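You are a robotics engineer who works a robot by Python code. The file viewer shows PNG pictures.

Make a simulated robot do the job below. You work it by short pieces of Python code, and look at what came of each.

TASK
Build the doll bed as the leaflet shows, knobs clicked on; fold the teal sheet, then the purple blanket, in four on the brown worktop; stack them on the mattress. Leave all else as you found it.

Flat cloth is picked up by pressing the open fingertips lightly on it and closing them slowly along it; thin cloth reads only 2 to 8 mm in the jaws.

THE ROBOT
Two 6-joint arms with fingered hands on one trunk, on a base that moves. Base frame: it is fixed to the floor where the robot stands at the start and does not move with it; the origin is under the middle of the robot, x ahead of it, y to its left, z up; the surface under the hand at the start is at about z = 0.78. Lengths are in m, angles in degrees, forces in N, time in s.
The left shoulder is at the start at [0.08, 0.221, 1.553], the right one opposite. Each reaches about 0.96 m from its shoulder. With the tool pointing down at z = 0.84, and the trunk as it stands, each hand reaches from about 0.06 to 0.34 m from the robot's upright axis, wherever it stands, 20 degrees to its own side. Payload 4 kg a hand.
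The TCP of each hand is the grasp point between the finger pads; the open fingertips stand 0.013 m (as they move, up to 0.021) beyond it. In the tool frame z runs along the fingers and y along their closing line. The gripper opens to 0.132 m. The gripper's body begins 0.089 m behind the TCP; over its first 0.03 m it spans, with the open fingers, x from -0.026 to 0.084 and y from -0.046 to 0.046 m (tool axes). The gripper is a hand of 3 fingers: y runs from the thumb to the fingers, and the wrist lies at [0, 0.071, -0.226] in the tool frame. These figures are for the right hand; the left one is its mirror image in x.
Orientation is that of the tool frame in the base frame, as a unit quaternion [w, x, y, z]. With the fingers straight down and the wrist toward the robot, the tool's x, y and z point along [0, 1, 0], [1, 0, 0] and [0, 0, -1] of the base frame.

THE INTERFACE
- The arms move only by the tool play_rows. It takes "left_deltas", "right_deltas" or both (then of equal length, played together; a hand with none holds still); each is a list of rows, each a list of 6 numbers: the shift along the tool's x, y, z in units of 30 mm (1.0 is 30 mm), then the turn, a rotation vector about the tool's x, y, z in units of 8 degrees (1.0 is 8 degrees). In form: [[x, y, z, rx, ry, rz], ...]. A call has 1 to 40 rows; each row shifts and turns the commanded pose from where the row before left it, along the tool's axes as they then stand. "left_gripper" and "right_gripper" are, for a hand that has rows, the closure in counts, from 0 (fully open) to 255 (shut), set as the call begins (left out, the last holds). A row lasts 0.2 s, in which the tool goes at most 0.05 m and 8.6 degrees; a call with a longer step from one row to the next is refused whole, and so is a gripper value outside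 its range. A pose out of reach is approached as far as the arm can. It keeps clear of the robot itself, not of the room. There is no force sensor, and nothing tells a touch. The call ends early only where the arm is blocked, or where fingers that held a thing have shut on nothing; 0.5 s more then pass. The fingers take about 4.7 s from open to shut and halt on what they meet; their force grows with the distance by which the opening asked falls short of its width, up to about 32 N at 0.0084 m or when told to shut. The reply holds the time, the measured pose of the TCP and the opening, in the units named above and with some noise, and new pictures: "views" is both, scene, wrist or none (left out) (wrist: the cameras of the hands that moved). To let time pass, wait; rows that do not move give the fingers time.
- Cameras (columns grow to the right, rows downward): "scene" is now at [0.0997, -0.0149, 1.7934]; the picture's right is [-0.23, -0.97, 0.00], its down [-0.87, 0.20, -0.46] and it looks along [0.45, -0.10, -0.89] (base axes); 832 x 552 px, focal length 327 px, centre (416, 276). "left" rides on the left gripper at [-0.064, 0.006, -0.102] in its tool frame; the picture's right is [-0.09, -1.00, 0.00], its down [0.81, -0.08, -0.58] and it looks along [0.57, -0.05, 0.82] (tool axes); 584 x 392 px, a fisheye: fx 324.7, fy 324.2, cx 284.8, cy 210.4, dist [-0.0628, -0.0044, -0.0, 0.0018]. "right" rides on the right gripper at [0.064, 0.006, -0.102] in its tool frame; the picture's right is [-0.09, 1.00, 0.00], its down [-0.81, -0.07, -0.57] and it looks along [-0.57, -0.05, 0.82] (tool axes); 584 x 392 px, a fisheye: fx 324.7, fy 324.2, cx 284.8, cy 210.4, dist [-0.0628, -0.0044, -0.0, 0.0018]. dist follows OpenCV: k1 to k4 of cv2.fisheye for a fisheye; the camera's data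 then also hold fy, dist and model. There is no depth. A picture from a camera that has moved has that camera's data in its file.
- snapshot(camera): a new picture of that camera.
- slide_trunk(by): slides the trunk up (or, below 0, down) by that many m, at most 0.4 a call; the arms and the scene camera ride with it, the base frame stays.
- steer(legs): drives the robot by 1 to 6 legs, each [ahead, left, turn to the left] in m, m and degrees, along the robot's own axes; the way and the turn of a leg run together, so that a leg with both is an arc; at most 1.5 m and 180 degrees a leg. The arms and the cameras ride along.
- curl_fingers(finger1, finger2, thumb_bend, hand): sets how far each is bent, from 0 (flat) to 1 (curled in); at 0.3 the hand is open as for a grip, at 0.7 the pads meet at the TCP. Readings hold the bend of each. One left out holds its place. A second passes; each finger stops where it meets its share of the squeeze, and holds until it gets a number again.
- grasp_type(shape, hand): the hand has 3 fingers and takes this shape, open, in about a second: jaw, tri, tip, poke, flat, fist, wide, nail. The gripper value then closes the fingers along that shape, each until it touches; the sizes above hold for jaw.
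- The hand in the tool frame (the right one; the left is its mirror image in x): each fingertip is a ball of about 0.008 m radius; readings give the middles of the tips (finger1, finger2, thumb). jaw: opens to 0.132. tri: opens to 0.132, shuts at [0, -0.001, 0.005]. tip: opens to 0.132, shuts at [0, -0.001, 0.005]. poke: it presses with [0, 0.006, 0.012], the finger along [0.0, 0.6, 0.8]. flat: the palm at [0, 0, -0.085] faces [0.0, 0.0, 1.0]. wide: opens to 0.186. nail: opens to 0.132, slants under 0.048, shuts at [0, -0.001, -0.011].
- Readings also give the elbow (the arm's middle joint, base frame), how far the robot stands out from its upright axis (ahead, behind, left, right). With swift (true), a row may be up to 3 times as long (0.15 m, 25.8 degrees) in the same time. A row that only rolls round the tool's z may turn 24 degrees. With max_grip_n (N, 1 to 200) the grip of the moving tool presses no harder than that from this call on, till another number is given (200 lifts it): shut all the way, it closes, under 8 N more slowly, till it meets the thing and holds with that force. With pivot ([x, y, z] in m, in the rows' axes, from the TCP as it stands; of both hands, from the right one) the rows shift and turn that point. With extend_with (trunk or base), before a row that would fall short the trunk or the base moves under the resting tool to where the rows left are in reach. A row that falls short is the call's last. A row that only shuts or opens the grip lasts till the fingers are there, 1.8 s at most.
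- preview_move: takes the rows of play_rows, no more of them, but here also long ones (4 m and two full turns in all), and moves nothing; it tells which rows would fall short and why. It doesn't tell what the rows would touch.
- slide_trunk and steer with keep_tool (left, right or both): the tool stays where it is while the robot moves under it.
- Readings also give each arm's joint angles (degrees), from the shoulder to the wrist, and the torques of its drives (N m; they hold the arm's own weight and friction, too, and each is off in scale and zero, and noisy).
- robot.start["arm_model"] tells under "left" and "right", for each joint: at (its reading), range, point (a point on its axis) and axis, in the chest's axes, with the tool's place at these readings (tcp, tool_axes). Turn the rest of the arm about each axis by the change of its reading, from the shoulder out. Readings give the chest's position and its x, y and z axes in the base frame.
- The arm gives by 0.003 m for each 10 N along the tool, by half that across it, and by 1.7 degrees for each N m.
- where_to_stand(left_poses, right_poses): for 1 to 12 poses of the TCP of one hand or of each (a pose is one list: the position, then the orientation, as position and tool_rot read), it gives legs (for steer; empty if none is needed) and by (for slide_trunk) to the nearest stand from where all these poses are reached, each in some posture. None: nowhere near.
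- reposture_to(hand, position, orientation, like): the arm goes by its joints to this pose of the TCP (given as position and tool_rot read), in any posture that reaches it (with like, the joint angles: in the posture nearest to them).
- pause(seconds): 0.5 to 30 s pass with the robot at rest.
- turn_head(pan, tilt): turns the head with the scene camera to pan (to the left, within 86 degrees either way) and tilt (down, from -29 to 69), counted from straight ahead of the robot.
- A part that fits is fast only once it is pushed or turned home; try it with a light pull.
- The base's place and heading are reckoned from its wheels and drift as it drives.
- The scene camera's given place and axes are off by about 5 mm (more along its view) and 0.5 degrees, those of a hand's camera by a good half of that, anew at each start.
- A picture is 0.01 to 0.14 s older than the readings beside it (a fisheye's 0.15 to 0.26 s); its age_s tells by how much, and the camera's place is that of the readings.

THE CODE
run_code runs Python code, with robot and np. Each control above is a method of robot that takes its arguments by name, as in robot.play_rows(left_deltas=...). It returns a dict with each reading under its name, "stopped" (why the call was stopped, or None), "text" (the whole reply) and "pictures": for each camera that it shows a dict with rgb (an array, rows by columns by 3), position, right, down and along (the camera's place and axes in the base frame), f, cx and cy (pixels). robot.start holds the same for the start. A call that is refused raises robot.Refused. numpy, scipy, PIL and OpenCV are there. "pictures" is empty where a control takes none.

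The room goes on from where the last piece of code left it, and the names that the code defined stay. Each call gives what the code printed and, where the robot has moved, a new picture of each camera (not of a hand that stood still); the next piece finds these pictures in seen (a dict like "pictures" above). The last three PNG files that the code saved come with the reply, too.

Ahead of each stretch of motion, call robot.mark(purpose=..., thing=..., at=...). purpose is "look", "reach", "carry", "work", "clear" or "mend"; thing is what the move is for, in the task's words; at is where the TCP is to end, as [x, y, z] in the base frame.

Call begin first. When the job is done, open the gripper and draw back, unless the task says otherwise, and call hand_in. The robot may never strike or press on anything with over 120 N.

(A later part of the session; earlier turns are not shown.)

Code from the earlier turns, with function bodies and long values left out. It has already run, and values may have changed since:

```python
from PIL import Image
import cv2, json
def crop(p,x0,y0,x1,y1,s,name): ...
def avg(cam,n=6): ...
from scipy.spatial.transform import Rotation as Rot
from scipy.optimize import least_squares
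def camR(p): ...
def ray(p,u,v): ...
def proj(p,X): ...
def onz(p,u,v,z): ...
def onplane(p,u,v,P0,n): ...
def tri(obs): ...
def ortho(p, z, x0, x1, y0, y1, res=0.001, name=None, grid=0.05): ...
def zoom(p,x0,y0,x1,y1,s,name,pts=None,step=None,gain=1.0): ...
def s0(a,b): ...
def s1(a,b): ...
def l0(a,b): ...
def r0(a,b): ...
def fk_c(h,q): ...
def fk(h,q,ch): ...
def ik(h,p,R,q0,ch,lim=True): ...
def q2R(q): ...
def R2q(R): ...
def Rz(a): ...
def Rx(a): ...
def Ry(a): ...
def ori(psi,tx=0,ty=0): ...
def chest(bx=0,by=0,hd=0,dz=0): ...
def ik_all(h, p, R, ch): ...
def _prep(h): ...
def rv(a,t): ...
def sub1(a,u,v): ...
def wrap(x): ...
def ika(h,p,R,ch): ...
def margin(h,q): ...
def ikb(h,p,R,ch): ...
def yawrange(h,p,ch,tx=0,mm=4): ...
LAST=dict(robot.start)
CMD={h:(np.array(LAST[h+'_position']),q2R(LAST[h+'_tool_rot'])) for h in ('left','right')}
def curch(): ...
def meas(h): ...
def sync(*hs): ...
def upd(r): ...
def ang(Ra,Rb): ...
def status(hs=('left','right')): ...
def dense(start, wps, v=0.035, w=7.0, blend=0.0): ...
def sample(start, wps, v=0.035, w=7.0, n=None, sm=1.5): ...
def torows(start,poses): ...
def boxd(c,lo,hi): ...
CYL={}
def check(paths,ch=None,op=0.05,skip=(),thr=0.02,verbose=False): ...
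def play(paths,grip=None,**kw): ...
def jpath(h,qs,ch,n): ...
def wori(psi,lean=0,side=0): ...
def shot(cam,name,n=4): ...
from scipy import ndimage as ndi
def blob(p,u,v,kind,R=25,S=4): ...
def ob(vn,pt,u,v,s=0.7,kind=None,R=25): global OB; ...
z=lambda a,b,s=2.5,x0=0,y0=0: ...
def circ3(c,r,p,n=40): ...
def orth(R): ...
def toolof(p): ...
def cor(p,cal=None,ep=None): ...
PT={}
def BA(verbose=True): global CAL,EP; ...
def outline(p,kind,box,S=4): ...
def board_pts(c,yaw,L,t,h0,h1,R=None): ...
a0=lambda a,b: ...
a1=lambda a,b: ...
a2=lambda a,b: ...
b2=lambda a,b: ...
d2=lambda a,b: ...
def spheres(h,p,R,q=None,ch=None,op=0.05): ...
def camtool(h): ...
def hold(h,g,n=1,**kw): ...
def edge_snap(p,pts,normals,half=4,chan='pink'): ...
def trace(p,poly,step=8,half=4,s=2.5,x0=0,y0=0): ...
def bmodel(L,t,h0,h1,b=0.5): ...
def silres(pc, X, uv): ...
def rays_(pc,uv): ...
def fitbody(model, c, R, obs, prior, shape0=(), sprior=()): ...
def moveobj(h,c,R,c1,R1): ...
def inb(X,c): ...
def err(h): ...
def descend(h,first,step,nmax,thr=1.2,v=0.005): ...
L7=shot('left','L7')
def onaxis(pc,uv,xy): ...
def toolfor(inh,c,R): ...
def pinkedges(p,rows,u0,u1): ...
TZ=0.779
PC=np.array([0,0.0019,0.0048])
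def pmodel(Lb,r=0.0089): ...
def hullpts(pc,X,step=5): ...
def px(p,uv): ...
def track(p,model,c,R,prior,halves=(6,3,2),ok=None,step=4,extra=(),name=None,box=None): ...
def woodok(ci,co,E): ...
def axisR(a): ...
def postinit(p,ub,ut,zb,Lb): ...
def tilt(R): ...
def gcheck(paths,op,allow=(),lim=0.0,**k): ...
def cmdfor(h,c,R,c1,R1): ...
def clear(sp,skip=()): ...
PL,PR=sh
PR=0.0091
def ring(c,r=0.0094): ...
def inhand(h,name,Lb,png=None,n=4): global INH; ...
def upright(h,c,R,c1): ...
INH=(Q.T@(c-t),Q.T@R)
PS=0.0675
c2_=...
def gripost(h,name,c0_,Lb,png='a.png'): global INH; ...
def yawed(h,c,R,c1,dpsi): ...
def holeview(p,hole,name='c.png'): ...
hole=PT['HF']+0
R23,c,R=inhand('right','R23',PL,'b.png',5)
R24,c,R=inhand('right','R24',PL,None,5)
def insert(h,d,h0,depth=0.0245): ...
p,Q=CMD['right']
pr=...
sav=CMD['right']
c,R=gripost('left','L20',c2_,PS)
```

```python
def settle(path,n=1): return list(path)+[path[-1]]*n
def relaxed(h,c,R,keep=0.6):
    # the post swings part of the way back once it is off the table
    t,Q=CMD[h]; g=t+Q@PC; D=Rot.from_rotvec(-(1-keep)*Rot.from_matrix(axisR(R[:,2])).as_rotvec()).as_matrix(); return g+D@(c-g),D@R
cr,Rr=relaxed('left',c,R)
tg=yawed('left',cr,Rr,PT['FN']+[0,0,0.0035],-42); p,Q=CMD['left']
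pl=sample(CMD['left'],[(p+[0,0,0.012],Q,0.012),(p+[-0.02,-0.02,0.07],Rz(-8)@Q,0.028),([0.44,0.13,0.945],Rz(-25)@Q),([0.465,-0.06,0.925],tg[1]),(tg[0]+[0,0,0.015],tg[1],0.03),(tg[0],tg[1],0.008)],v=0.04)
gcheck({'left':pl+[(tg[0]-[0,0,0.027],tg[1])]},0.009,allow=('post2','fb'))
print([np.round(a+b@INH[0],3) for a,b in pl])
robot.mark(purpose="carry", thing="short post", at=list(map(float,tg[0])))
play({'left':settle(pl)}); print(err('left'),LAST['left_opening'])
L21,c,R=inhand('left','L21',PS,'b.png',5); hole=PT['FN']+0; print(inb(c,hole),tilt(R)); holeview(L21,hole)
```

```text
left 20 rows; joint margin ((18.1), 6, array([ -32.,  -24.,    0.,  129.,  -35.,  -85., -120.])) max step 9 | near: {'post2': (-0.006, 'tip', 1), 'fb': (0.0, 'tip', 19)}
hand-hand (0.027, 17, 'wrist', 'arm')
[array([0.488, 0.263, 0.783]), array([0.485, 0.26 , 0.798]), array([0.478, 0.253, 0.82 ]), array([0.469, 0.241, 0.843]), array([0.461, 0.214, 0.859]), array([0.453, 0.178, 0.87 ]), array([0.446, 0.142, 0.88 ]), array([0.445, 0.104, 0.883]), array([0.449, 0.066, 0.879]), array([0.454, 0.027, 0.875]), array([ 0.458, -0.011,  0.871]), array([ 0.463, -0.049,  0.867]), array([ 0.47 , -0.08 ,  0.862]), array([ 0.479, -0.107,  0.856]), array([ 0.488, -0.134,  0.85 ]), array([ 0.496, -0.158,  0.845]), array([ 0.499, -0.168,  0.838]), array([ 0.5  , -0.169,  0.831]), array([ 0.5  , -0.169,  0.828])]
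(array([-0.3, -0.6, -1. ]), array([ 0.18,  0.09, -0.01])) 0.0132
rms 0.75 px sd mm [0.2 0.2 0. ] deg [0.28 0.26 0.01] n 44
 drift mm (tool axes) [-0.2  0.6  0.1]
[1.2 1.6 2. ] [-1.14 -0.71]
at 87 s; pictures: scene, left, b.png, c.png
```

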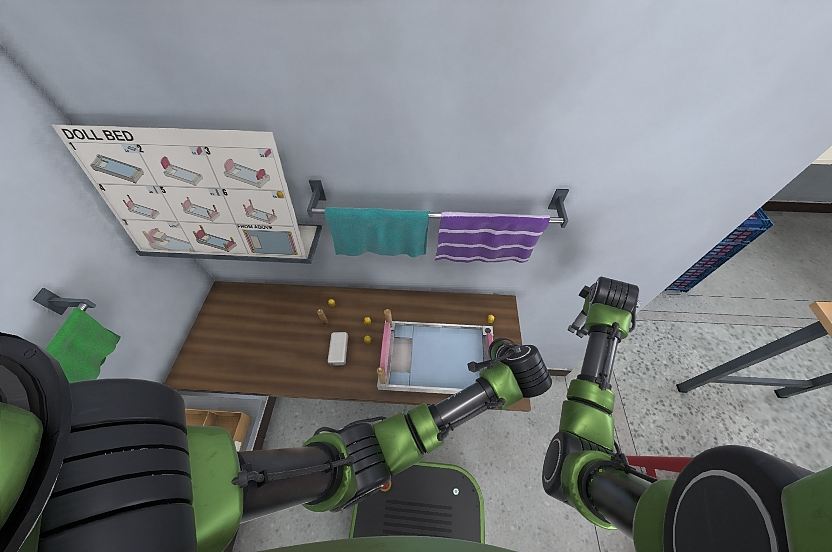

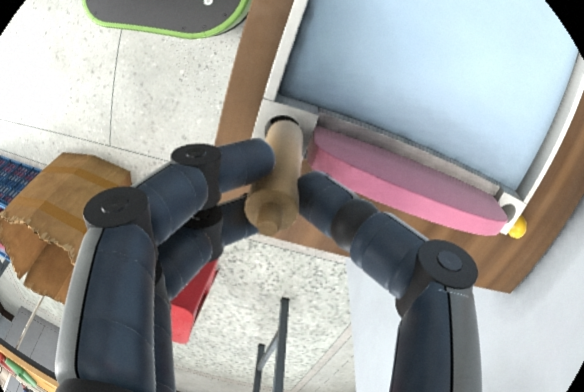

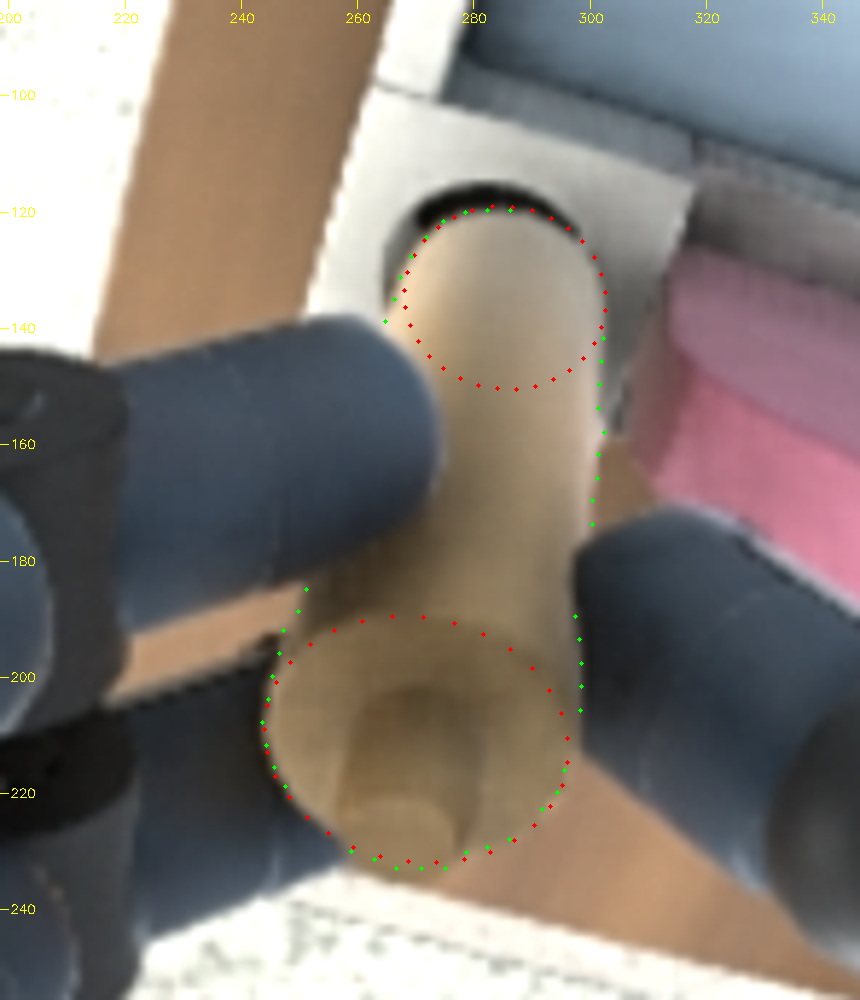

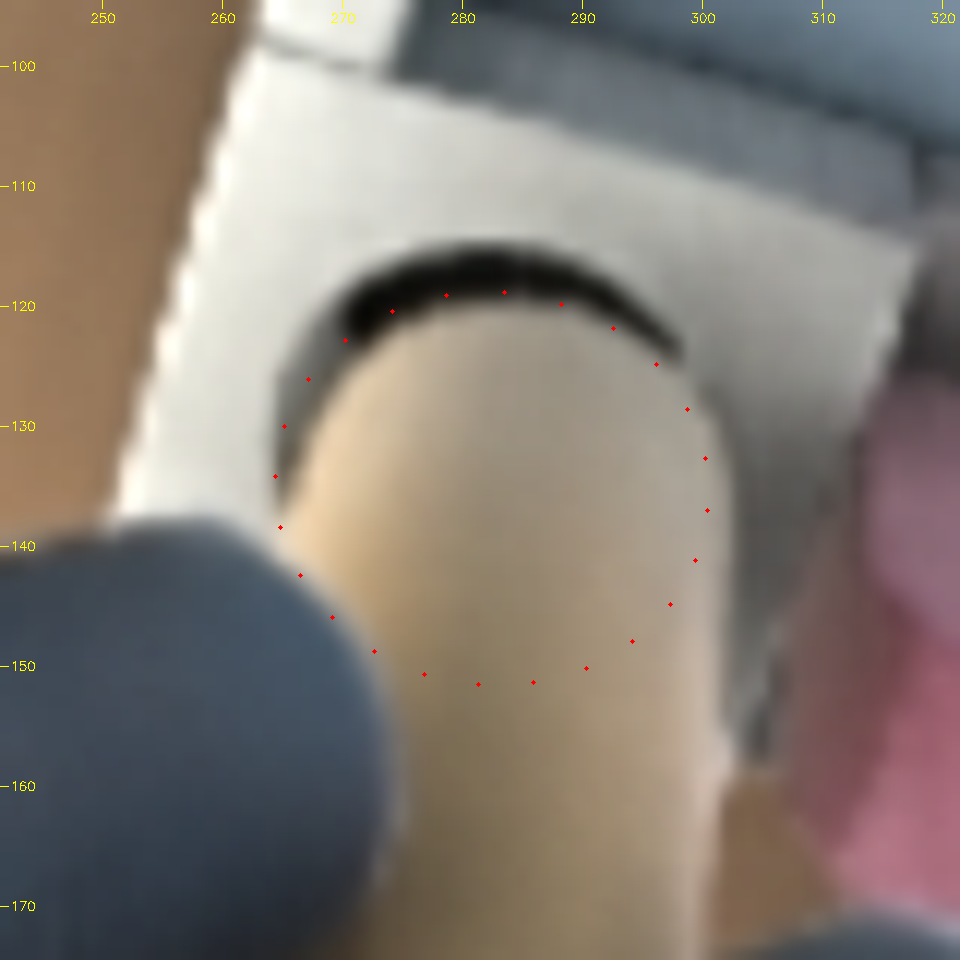

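```python
def findhole(p,hole,c,R,Lb,name='c.png',r=0.0096):
    pc=cor(p); X=pmodel(Lb,PR)@R.T+c; h=np.array(hole,float)
    for hf in(6,3,2):
        a=np.linspace(0,2*np.pi,72,endpoint=False); uv=proj(pc,h+np.stack([r*np.cos(a),r*np.sin(a),0*a],1)); N=uv-uv.mean(0); N/=np.linalg.norm(N,axis=1)[:,None]
        E=[]
        for q,n in zip(uv,N):
            ts=np.arange(-hf-1,hf+1.01,0.25); s=cv2.remap(np.asarray(p['rgb'],np.float32),(q[0]+ts*n[0]).astype(np.float32)[None],(q[1]+ts*n[1]).astype(np.float32)[None],cv2.INTER_CUBIC)[0]
            g=ndi.gaussian_filter1d(s[:,2],2,order=1,mode='nearest'); i=g[3:-3].argmax()+3; e=q+ts[i]*n
            o=px(p,e+2.5*n)[0]
            if g[i]>2.2 and abs(o[0]-o[2])<22 and o.min()>60 and silres(pc,X,rays_(pc,[e]))[0]>0.6: E.append(e)
        E=np.array(E); W=np.array([onz(pc,*e,h[2]) for e in E])
        s=least_squares(lambda x:np.r_[(np.linalg.norm(W[:,:2]-x,axis=1)-r)/0.0002,(x-hole[:2])/0.003],h[:2],loss='soft_l1',x_scale=0.001); h[:2]=s.x
    u,v=proj(pc,h); b=(int(u-40),int(v-40),int(u+40),int(v+40)); im=zoom(p,*b,12,None,proj(pc,ring(h,r)),gain=1.2)
    for q in E: cv2.circle(im,(int((q[0]-b[0]+.5)*12),int((q[1]-b[1]+.5)*12)),2,(0,255,0),-1)
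    Image.fromarray(im).save(name); print('hole shift',np.round((h-hole)*1000,1),'n',len(E)); return h
hole=findhole(L21,PT['FN'],c,R,PS,'a.png'); print(inb(c,hole))
if np.linalg.norm(hole-PT['FN'])<0.0035:
    tg=upright('left',c,R,hole+[0,0,0.002])
    play({'left':settle(sample(CMD['left'],[tg],v=0.003,w=2,sm=0.5))}); print(err('left'))
    L22,c,R=inhand('left','L22',PS,'b.png',5); print(inb(c,hole),tilt(R)); holeview(L22,hole)
```

```text
hole shift [-0.8  2.   0. ] n 35
[ 2.  -0.5  2. ]
(array([-0.2, -0.5, -0.6]), array([ 0.2 ,  0.1 , -0.02]))
rms 0.72 px sd mm [0.3 0.4 0. ] deg [0.39 0.37 0.01] n 42
 drift mm (tool axes) [-1.7 -0.1 -0.1]
[-0.2  1.9  2.4] [ 0.23 -1.7 ]
at 88 s; pictures: scene, a.png, b.png, c.png
```

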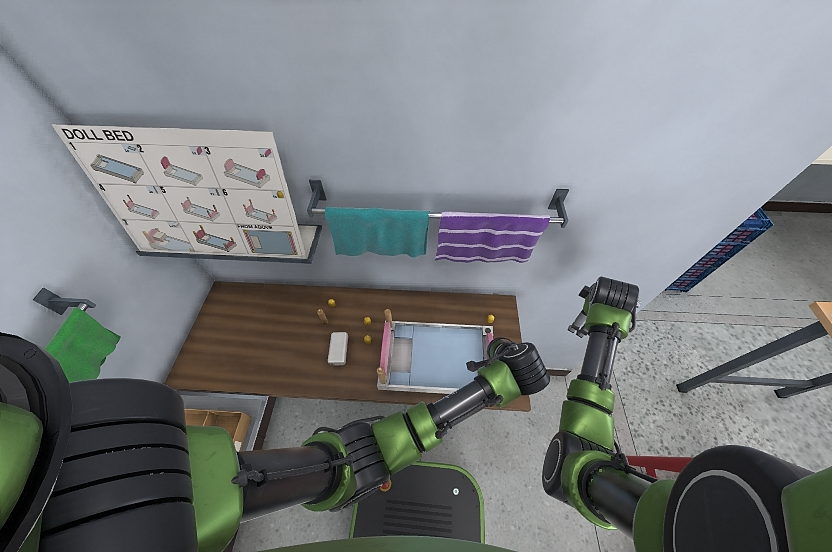

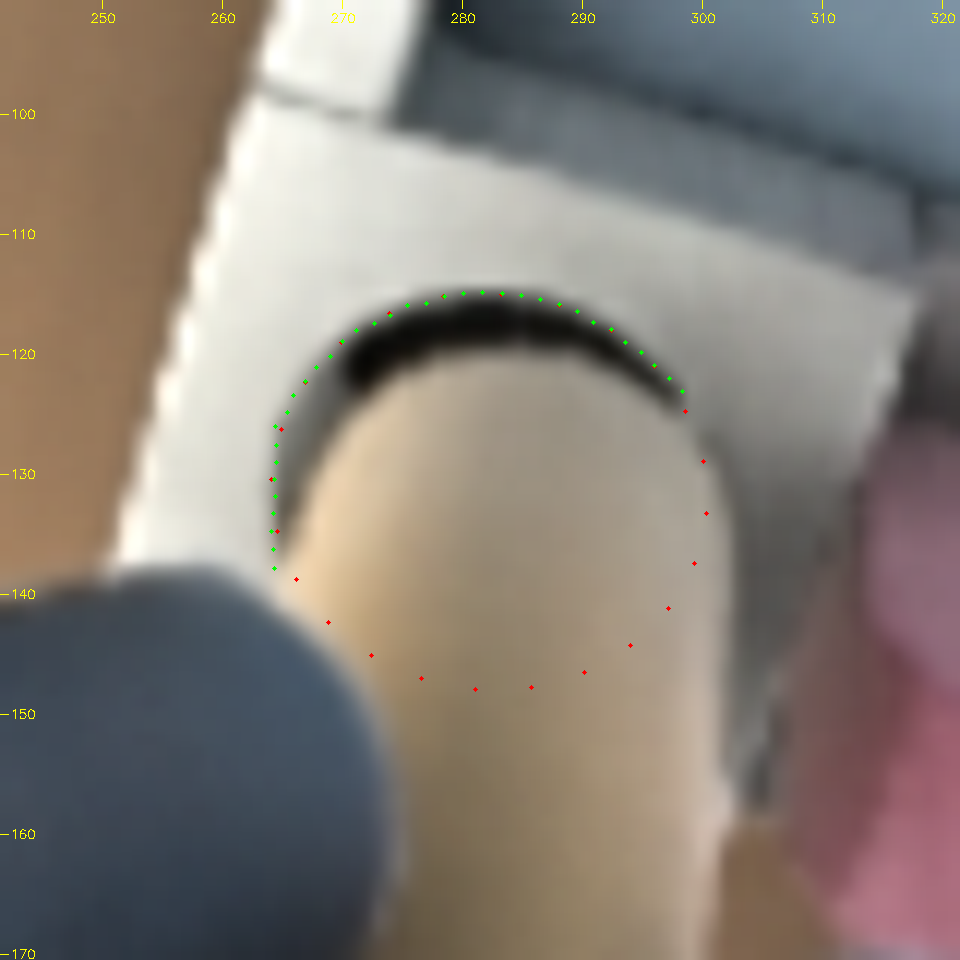

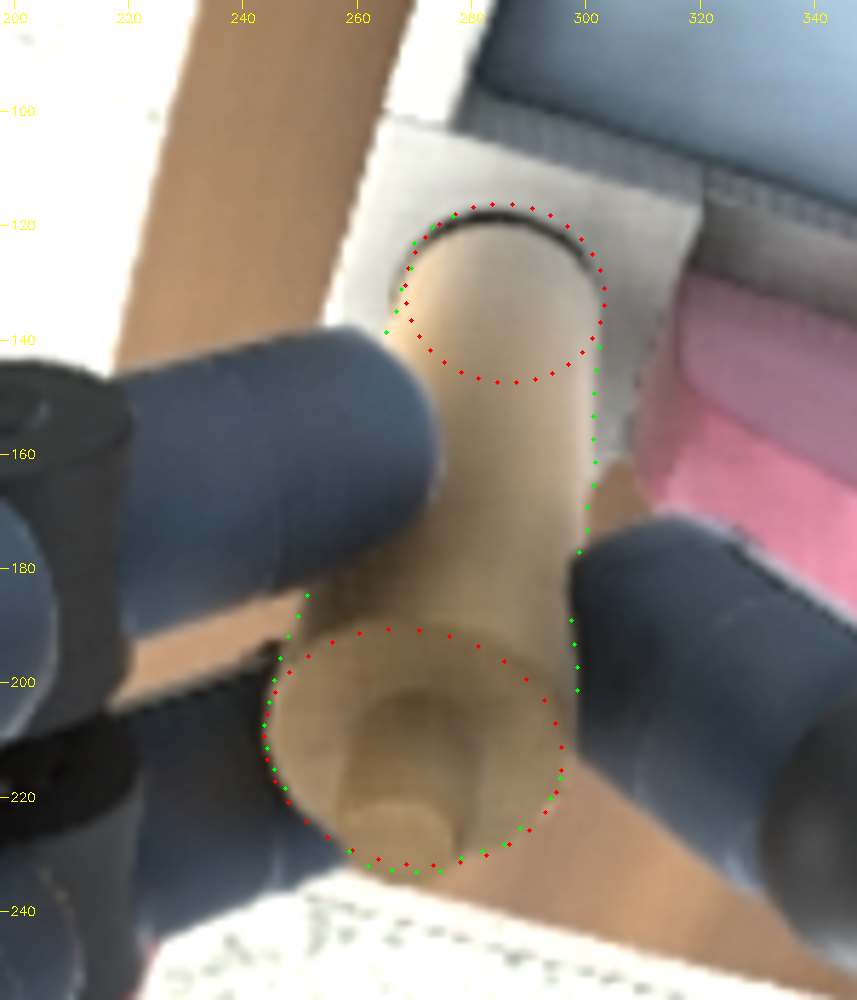

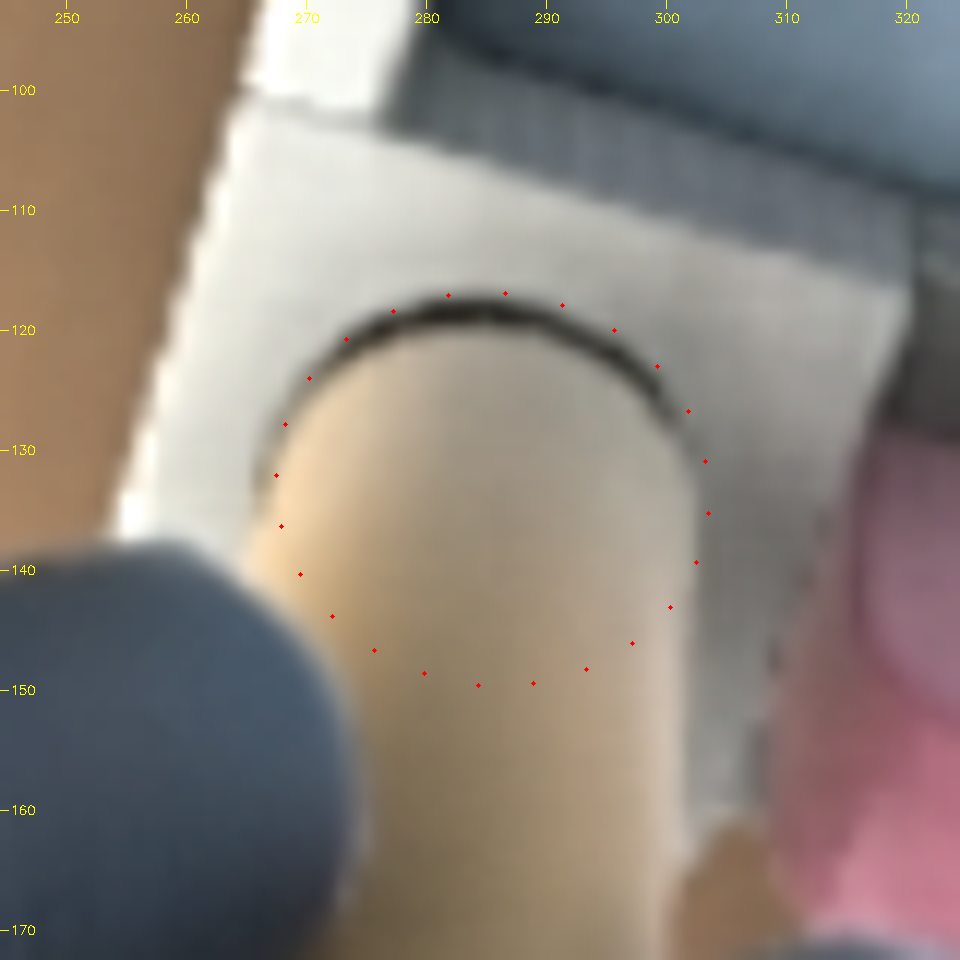

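```python
robot.mark(purpose="carry", thing="short post", at=list(map(float,CMD['left'][0]-[0,0,0.026])))
ok_=insert('left',[-0.0004,-0.0001,0],0.0024,0.0235); print(ok_)
L23=shot('left','L23',3); zoom(L23,200,80,360,260,5.5,'a.png',gain=1.1); print(inb(toolof(L23)[0],hole))
```

```text
(array([-0.3, -0.6, -0.5]), array([ 0.25,  0.13, -0.02]))
(array([-0.2, -0.6, -0.1]), array([ 0.16,  0.1 , -0.05])) 0.0132
True
[ 2.9  2.9 36.5]
at 90 s; pictures: scene, left, a.png
```

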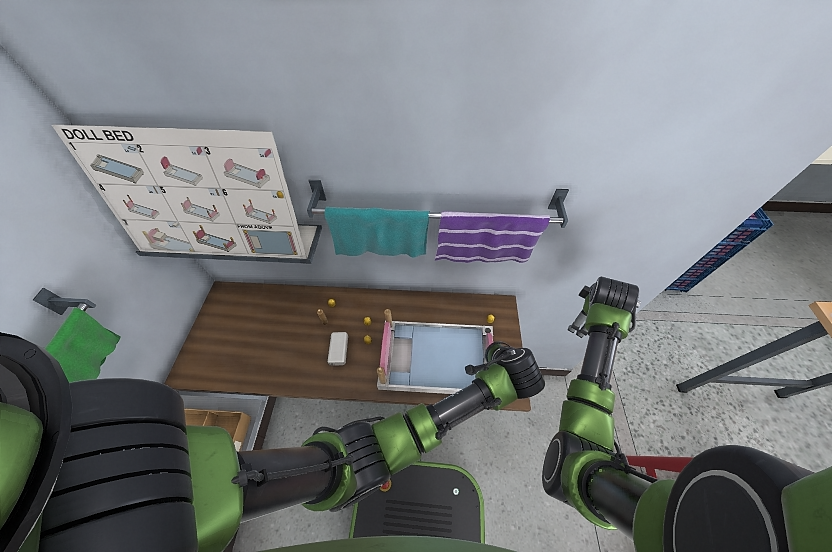

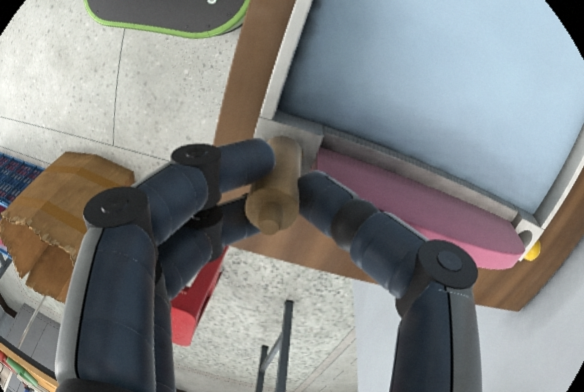

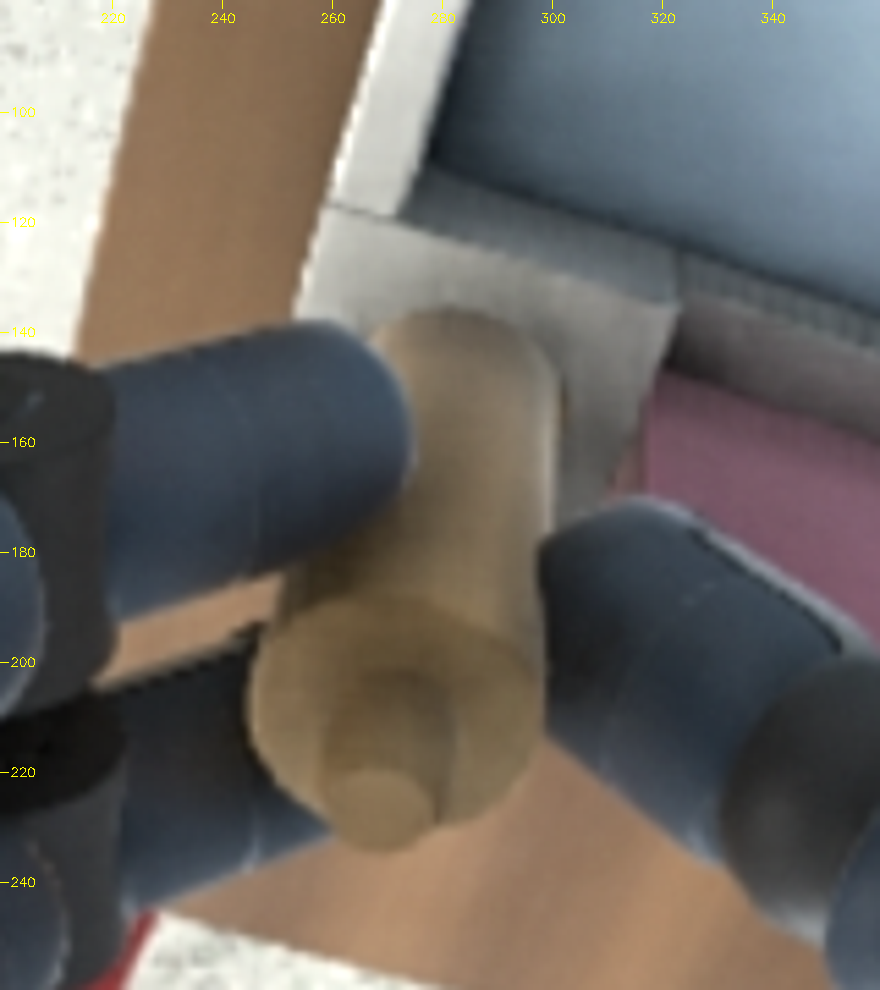

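```python
CYL['post2']=(PT['FN'][0],PT['FN'][1],0.879,0.009); CYL['post3']=(*PT['p3top'][:2],0.857,0.009)
p,Q=CMD['left']
Rg3=ori(-135); pg3=np.r_[PT['p3top'][:2]+[0.0005,0.001],TZ+0.055]-Rg3@PC
st=(p+[0,0,0.002],Q)
pl=sample(st,[(p+[0,0,0.04],Q,0.018),([0.53,-0.06,0.945],ori(-160)),([0.585,0.15,0.955],ori(-148)),(pg3+[-0.03,-0.03,0.065],ori(-138,6),0.035),(pg3+[0,0,0.032],ori(-135,3),0.02),(pg3,Rg3,0.012)],v=0.045)
gcheck({'left':pl},0.033,allow=('fb',))
robot.mark(purpose="clear", thing="short post", at=list(map(float,p)))
play({'left':[(p,Q),(p+[0,0,0.001],Q),st]},grip={'left':208}); print(LAST['left_opening'])
robot.mark(purpose="reach", thing="short post", at=list(map(float,pg3)))
play({'left':pl[:3]}); play({'left':settle(pl[3:])},grip={'left':188}) if False else None
```

```text
left 22 rows; joint margin ((24.9), 5, array([ -46.,    3.,    0.,  105.,  -36.,  -90., -119.])) max step 7 | near: {'shelf': (-0.003, 'flange', 18), 'post2': (0.006, 'tip', 0), 'post3': (0.008, 'tip', 21), 'fb': (0.003, 'tip', 0)}
hand-hand (0.033, 1, 'wrist', 'arm')
Traceback (most recent call last):
  File "code67", line 7, in <module>
    gcheck({'left':pl},0.033,allow=('fb',))
    ~~~~~~^^^^^^^^^^^^^^^^^^^^^^^^^^^^^^^^^
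  File "code52", line 42, in gcheck
    assert not bad,'check failed'
           ^^^^^^^
AssertionError: check failed
at 90 s; pictures: none, as the robot has not moved
```

```python
Rg3=ori(-142); pg3=np.r_[PT['p3top'][:2]+[0.0005,0.001],TZ+0.055]-Rg3@PC
pl=sample(st,[(p+[0,0,0.04],Q,0.018),([0.53,-0.06,0.945],ori(-160)),([0.585,0.15,0.95],ori(-150)),(pg3+[-0.03,-0.03,0.06],ori(-144,9),0.035),(pg3+[0,0,0.034],ori(-142,8),0.02),(pg3,Rg3,0.012)],v=0.045)
gcheck({'left':pl},0.033,allow=('fb',))
robot.mark(purpose="clear", thing="short post", at=list(map(float,p)))
play({'left':[(p,Q),(p+[0,0,0.001],Q),st]},grip={'left':208}); print(LAST['left_opening'])
robot.mark(purpose="reach", thing="short post", at=list(map(float,pg3)))
play({'left':settle(pl)},grip={'left':188}); print(err('left'))
L24=shot('left','L24',3)
c3_,R_,_=track(L24,lambda:pmodel(PS,PR),np.r_[PT['p3top'][:2],TZ],np.eye(3),[.003,.003,.0001,1e-4,1e-4,1e-4],ok=woodok,name='b.png'); t,Q=toolof(L24); print(c3_,Q.T@(c3_-t))
```

```text
left 22 rows; joint margin ((25.1), 5, array([ -46.,    3.,    0.,  105.,  -36.,  -90., -119.])) max step 7 | near: {'shelf': (0.005, 'flange', 21), 'post2': (0.006, 'tip', 0), 'post3': (0.007, 'tip', 18), 'fb': (0.003, 'tip', 0)}
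hand-hand (0.033, 1, 'wrist', 'arm')
0.0237
(array([ 0.3,  0.2, -0.1]), array([ 0.17, -0.13, -0.03]))
rms 0.52 px sd mm [0.1 0.1 0.1] deg [0.01 0.01 0.01] n 60
[0.6677 0.34   0.779 ] [0.0026 0.0048 0.0596]
at 97 s; pictures: scene, left, b.png
```

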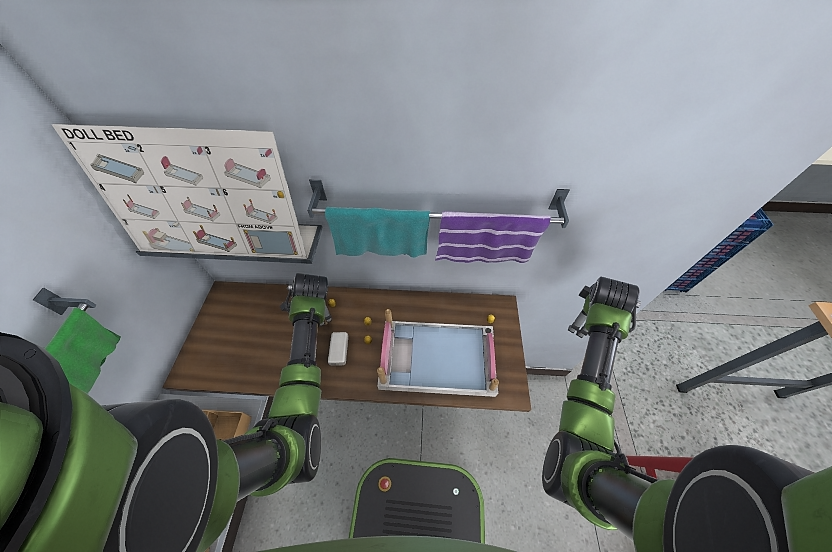

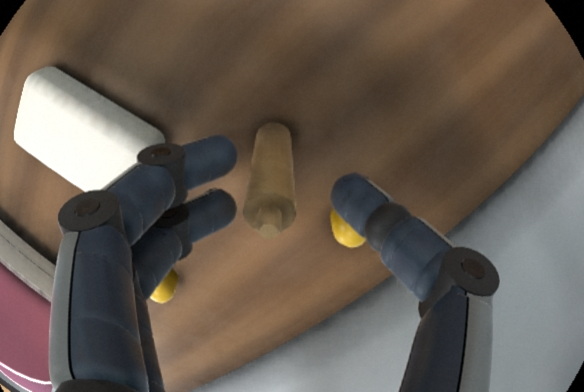

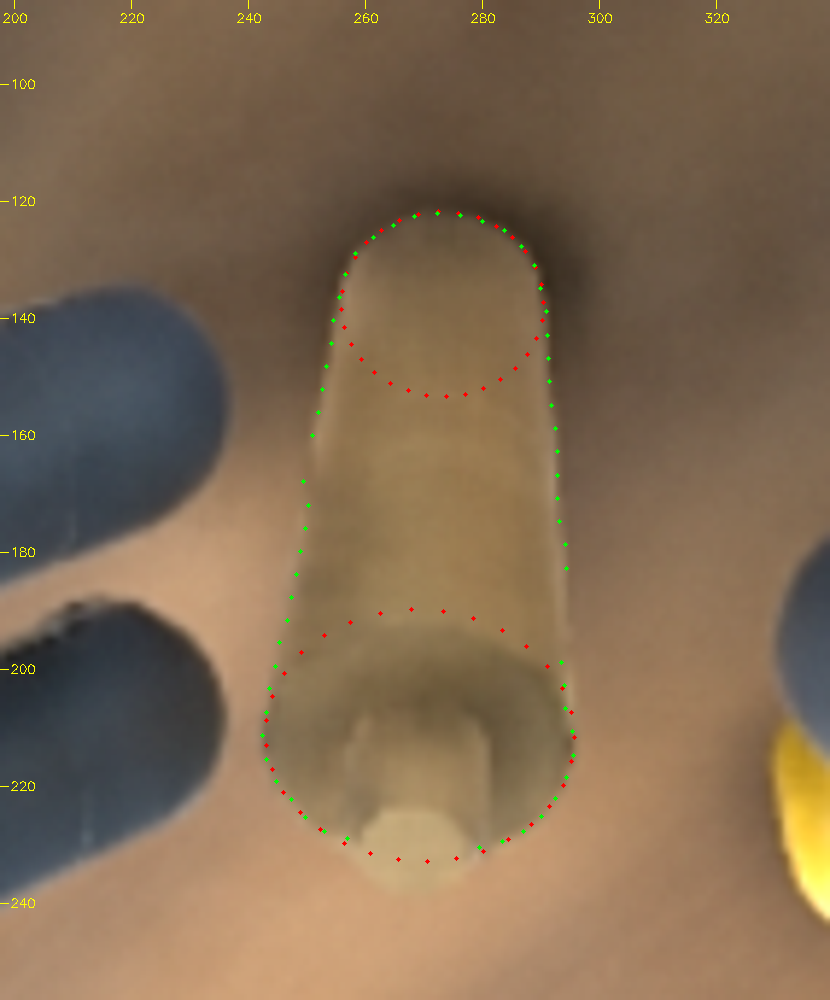

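```python
p,Q=CMD['left']; tgt=(p+Q@[0.002,0.003,0],Q)
_hold=hold
def hold(h,g,n=1,**kw):
    global hold
    hold=_hold
    return play({h:[tgt]*3},grip={h:g})
c,R=gripost('left','L25',c3_,PS); print(LAST['left_opening'])
if LAST['left_opening']>0.016:
    hold('left',238,1); print(LAST['left_opening'])
cr,Rr=relaxed('left',c,R,0.75)
tg=yawed('left',cr,Rr,PT['FF']+[-0.0008,0.002,0.004],-20); p,Q=CMD['left']
pl=sample(CMD['left'],[(p+[-0.002,-0.002,0.01],Q,0.012),(p+[-0.04,-0.05,0.06],Q,0.028),([0.585,0.20,0.975],Rz(-8)@Q),([0.585,0.07,0.975],Rz(-12)@Q),(tg[0]+[-0.01,0.05,0.025],tg[1]),(tg[0]+[0.002,0,0.012],tg[1],0.025),(tg[0],tg[1],0.008)],v=0.04)
print([np.round(a+b@INH[0],3) for a,b in pl])
gcheck({'left':pl+[(tg[0]-[0,0,0.026],tg[1])]},0.009,allow=('post3','fb'))
```

```text
0.013 [[-0.0119, 0.0108, 0.0041], [0.0129, 0.011, 0.004], [0.0002, -0.0109, 0.0025]]
rms 0.58 px sd mm [0.2 0.2 0. ] deg [0.22 0.18 0.01] n 49
lean 3 [0.6699 0.3415 0.7794] [-2.45 -3.58]
0.013
[array([0.668, 0.34 , 0.783]), array([0.662, 0.332, 0.796]), array([0.65 , 0.317, 0.812]), array([0.637, 0.3  , 0.829]), array([0.624, 0.279, 0.849]), array([0.61 , 0.252, 0.872]), array([0.597, 0.224, 0.896]), array([0.588, 0.193, 0.912]), array([0.586, 0.156, 0.915]), array([0.586, 0.117, 0.915]), array([0.587, 0.079, 0.914]), array([0.596, 0.043, 0.906]), array([0.608, 0.008, 0.895]), array([ 0.621, -0.027,  0.883]), array([ 0.634, -0.061,  0.871]), array([ 0.646, -0.095,  0.86 ]), array([ 0.655, -0.124,  0.851]), array([ 0.661, -0.147,  0.845]), array([ 0.664, -0.161,  0.838]), array([ 0.663, -0.162,  0.832]), array([ 0.663, -0.162,  0.829])]
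left 22 rows; joint margin ((26.1), 1, array([  10.,    5.,    0.,   87.,  -21.,  -58., -146.])) max step 9 | near: {'rail': (0.018, 'body', 17), 'shelf': (0.006, 'flange', 0), 'post3': (-0.013, 'tip', 1), 'fb': (0.005, 'tip', 21)}
hand-hand (0.075, 19, 'wrist', 'arm')
at 98 s; pictures: scene, left, a.png
```

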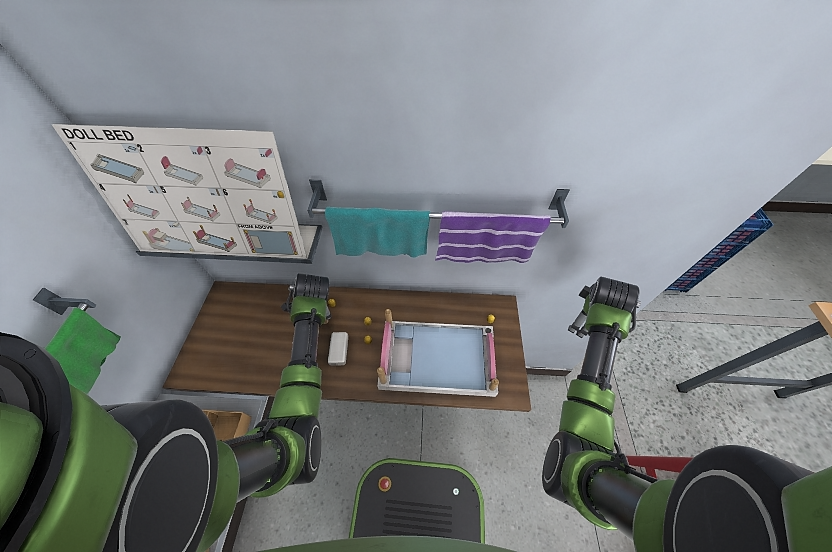

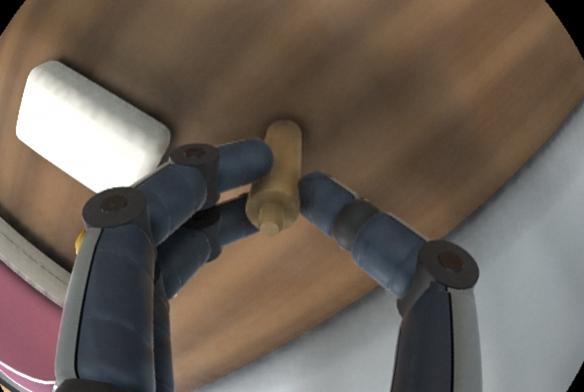

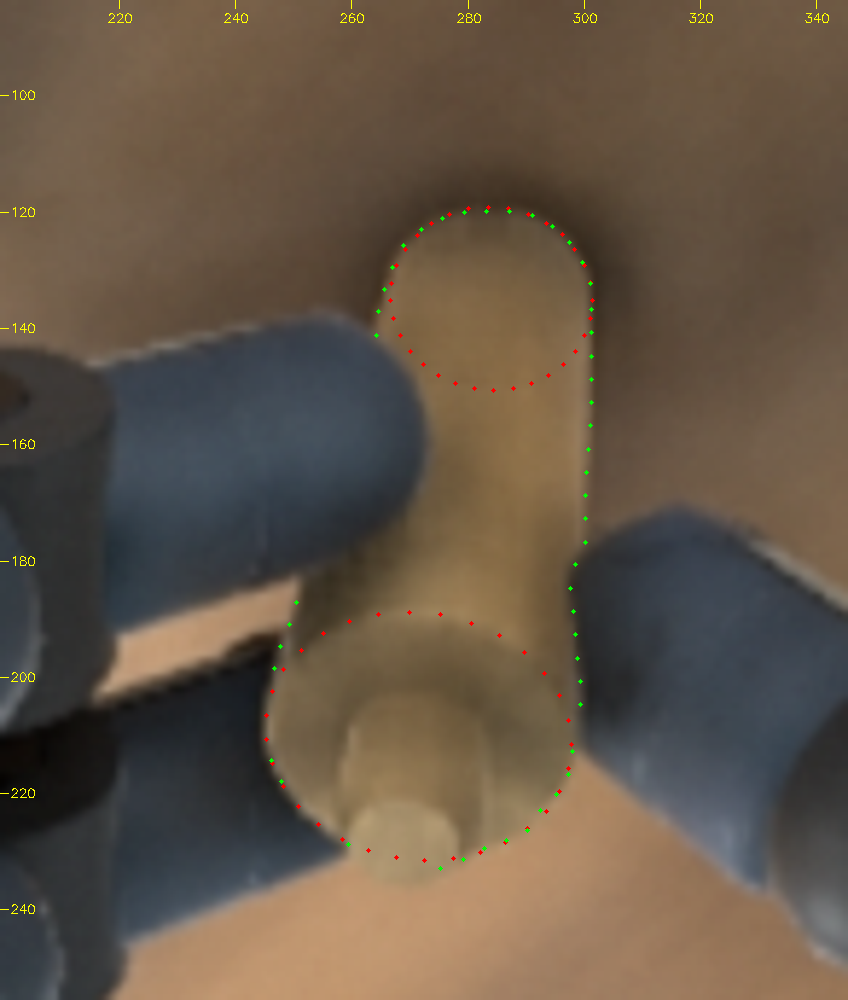

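```python
robot.mark(purpose="carry", thing="short post", at=list(map(float,tg[0])))
play({'left':settle(pl)}); print(err('left'),LAST['left_opening'])
L26,c,R=inhand('left','L26',PS,'b.png',5); print(tilt(R)); hole=findhole(L26,PT['FF']+[-0.0008,0.002,0],c,R,PS); print(inb(c,hole))
```

```text
(array([ 0.2, -0. , -0.9]), array([ 0.2 , -0.01, -0.13])) 0.013
rms 0.60 px sd mm [0.7 0.9 0. ] deg [0.92 0.66 0.01] n 31
 drift mm (tool axes) [-1.7 -0.6 -0.1]
[-0.87 -2.22]
hole shift [ 0.1 -0.   0. ] n 3
[0.4 2.6 2.9]
at 104 s; pictures: scene, left, b.png, c.png
```

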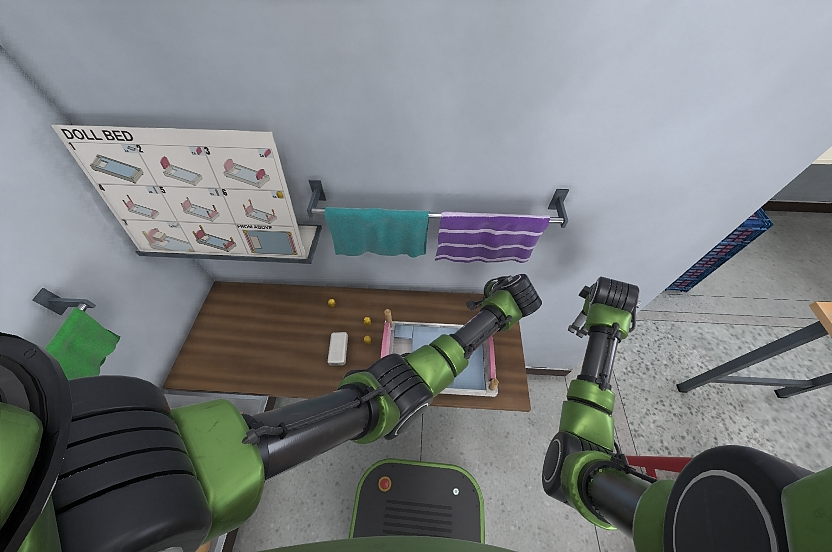

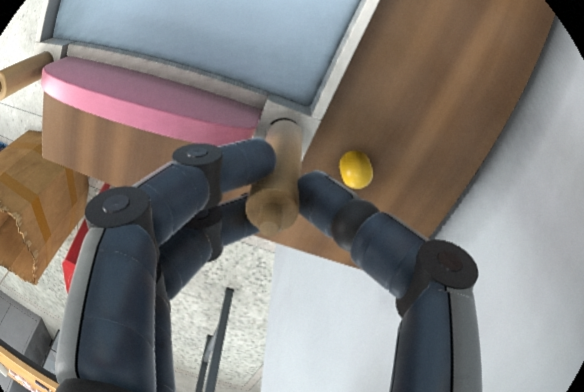

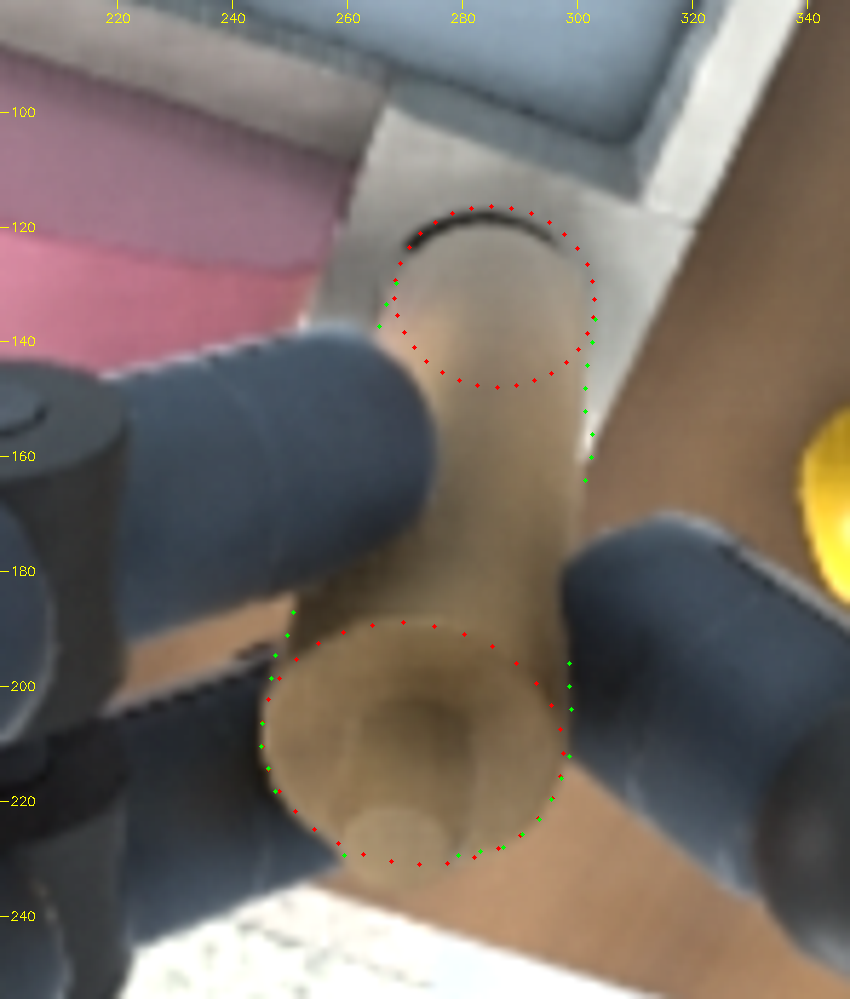

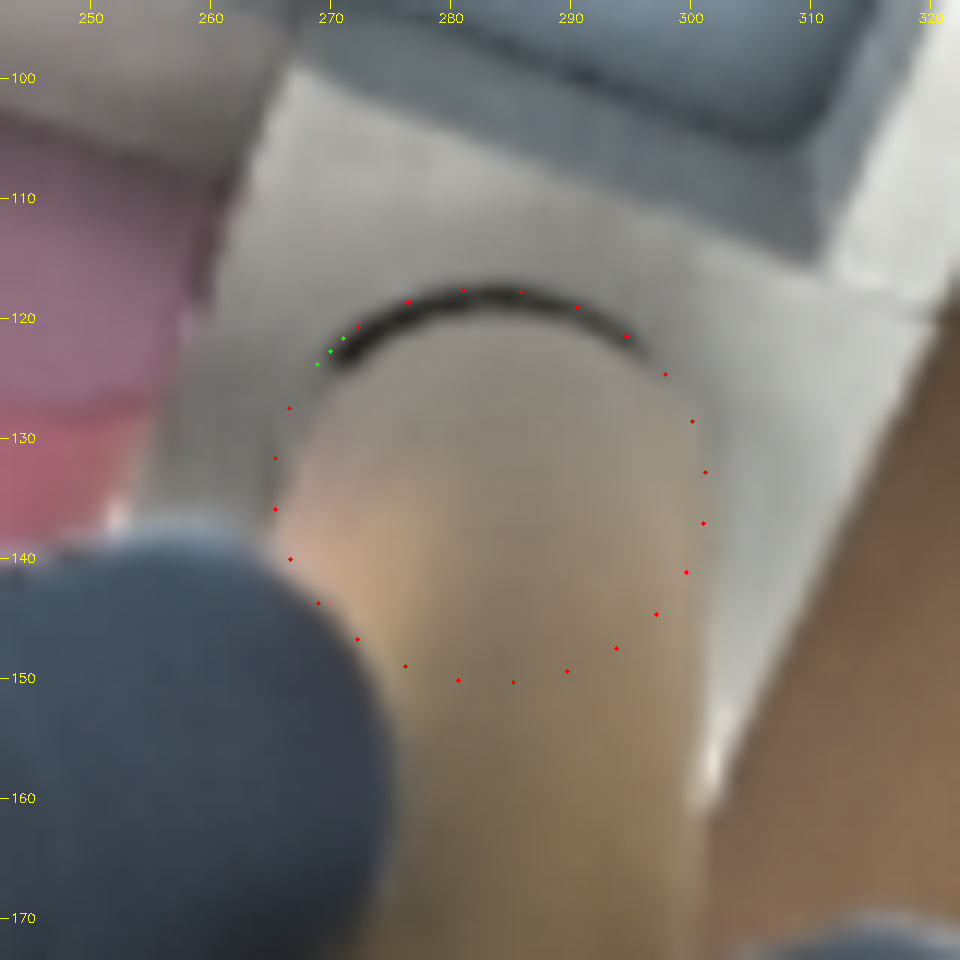

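```python
robot.mark(purpose="carry", thing="short post", at=list(map(float,CMD['left'][0]-[0,0,0.026])))
ok_=insert('left',[-0.0004,-0.0002,0],0.0029,0.0235); print(ok_)
L27=shot('left','L27',3); zoom(L27,200,80,400,260,5.5,'a.png',gain=1.1); print(inb(toolof(L27)[0],hole))
zoom(L7,360,135,420,205,12,'b.png',gain=1.2)
```

```text
(array([ 1.3, -1. ,  2.2]), array([ 0.15, -0.12, -0.16]))
False
[ 2.8  1.6 58.8]
at 105 s; pictures: scene, left, a.png, b.png
```

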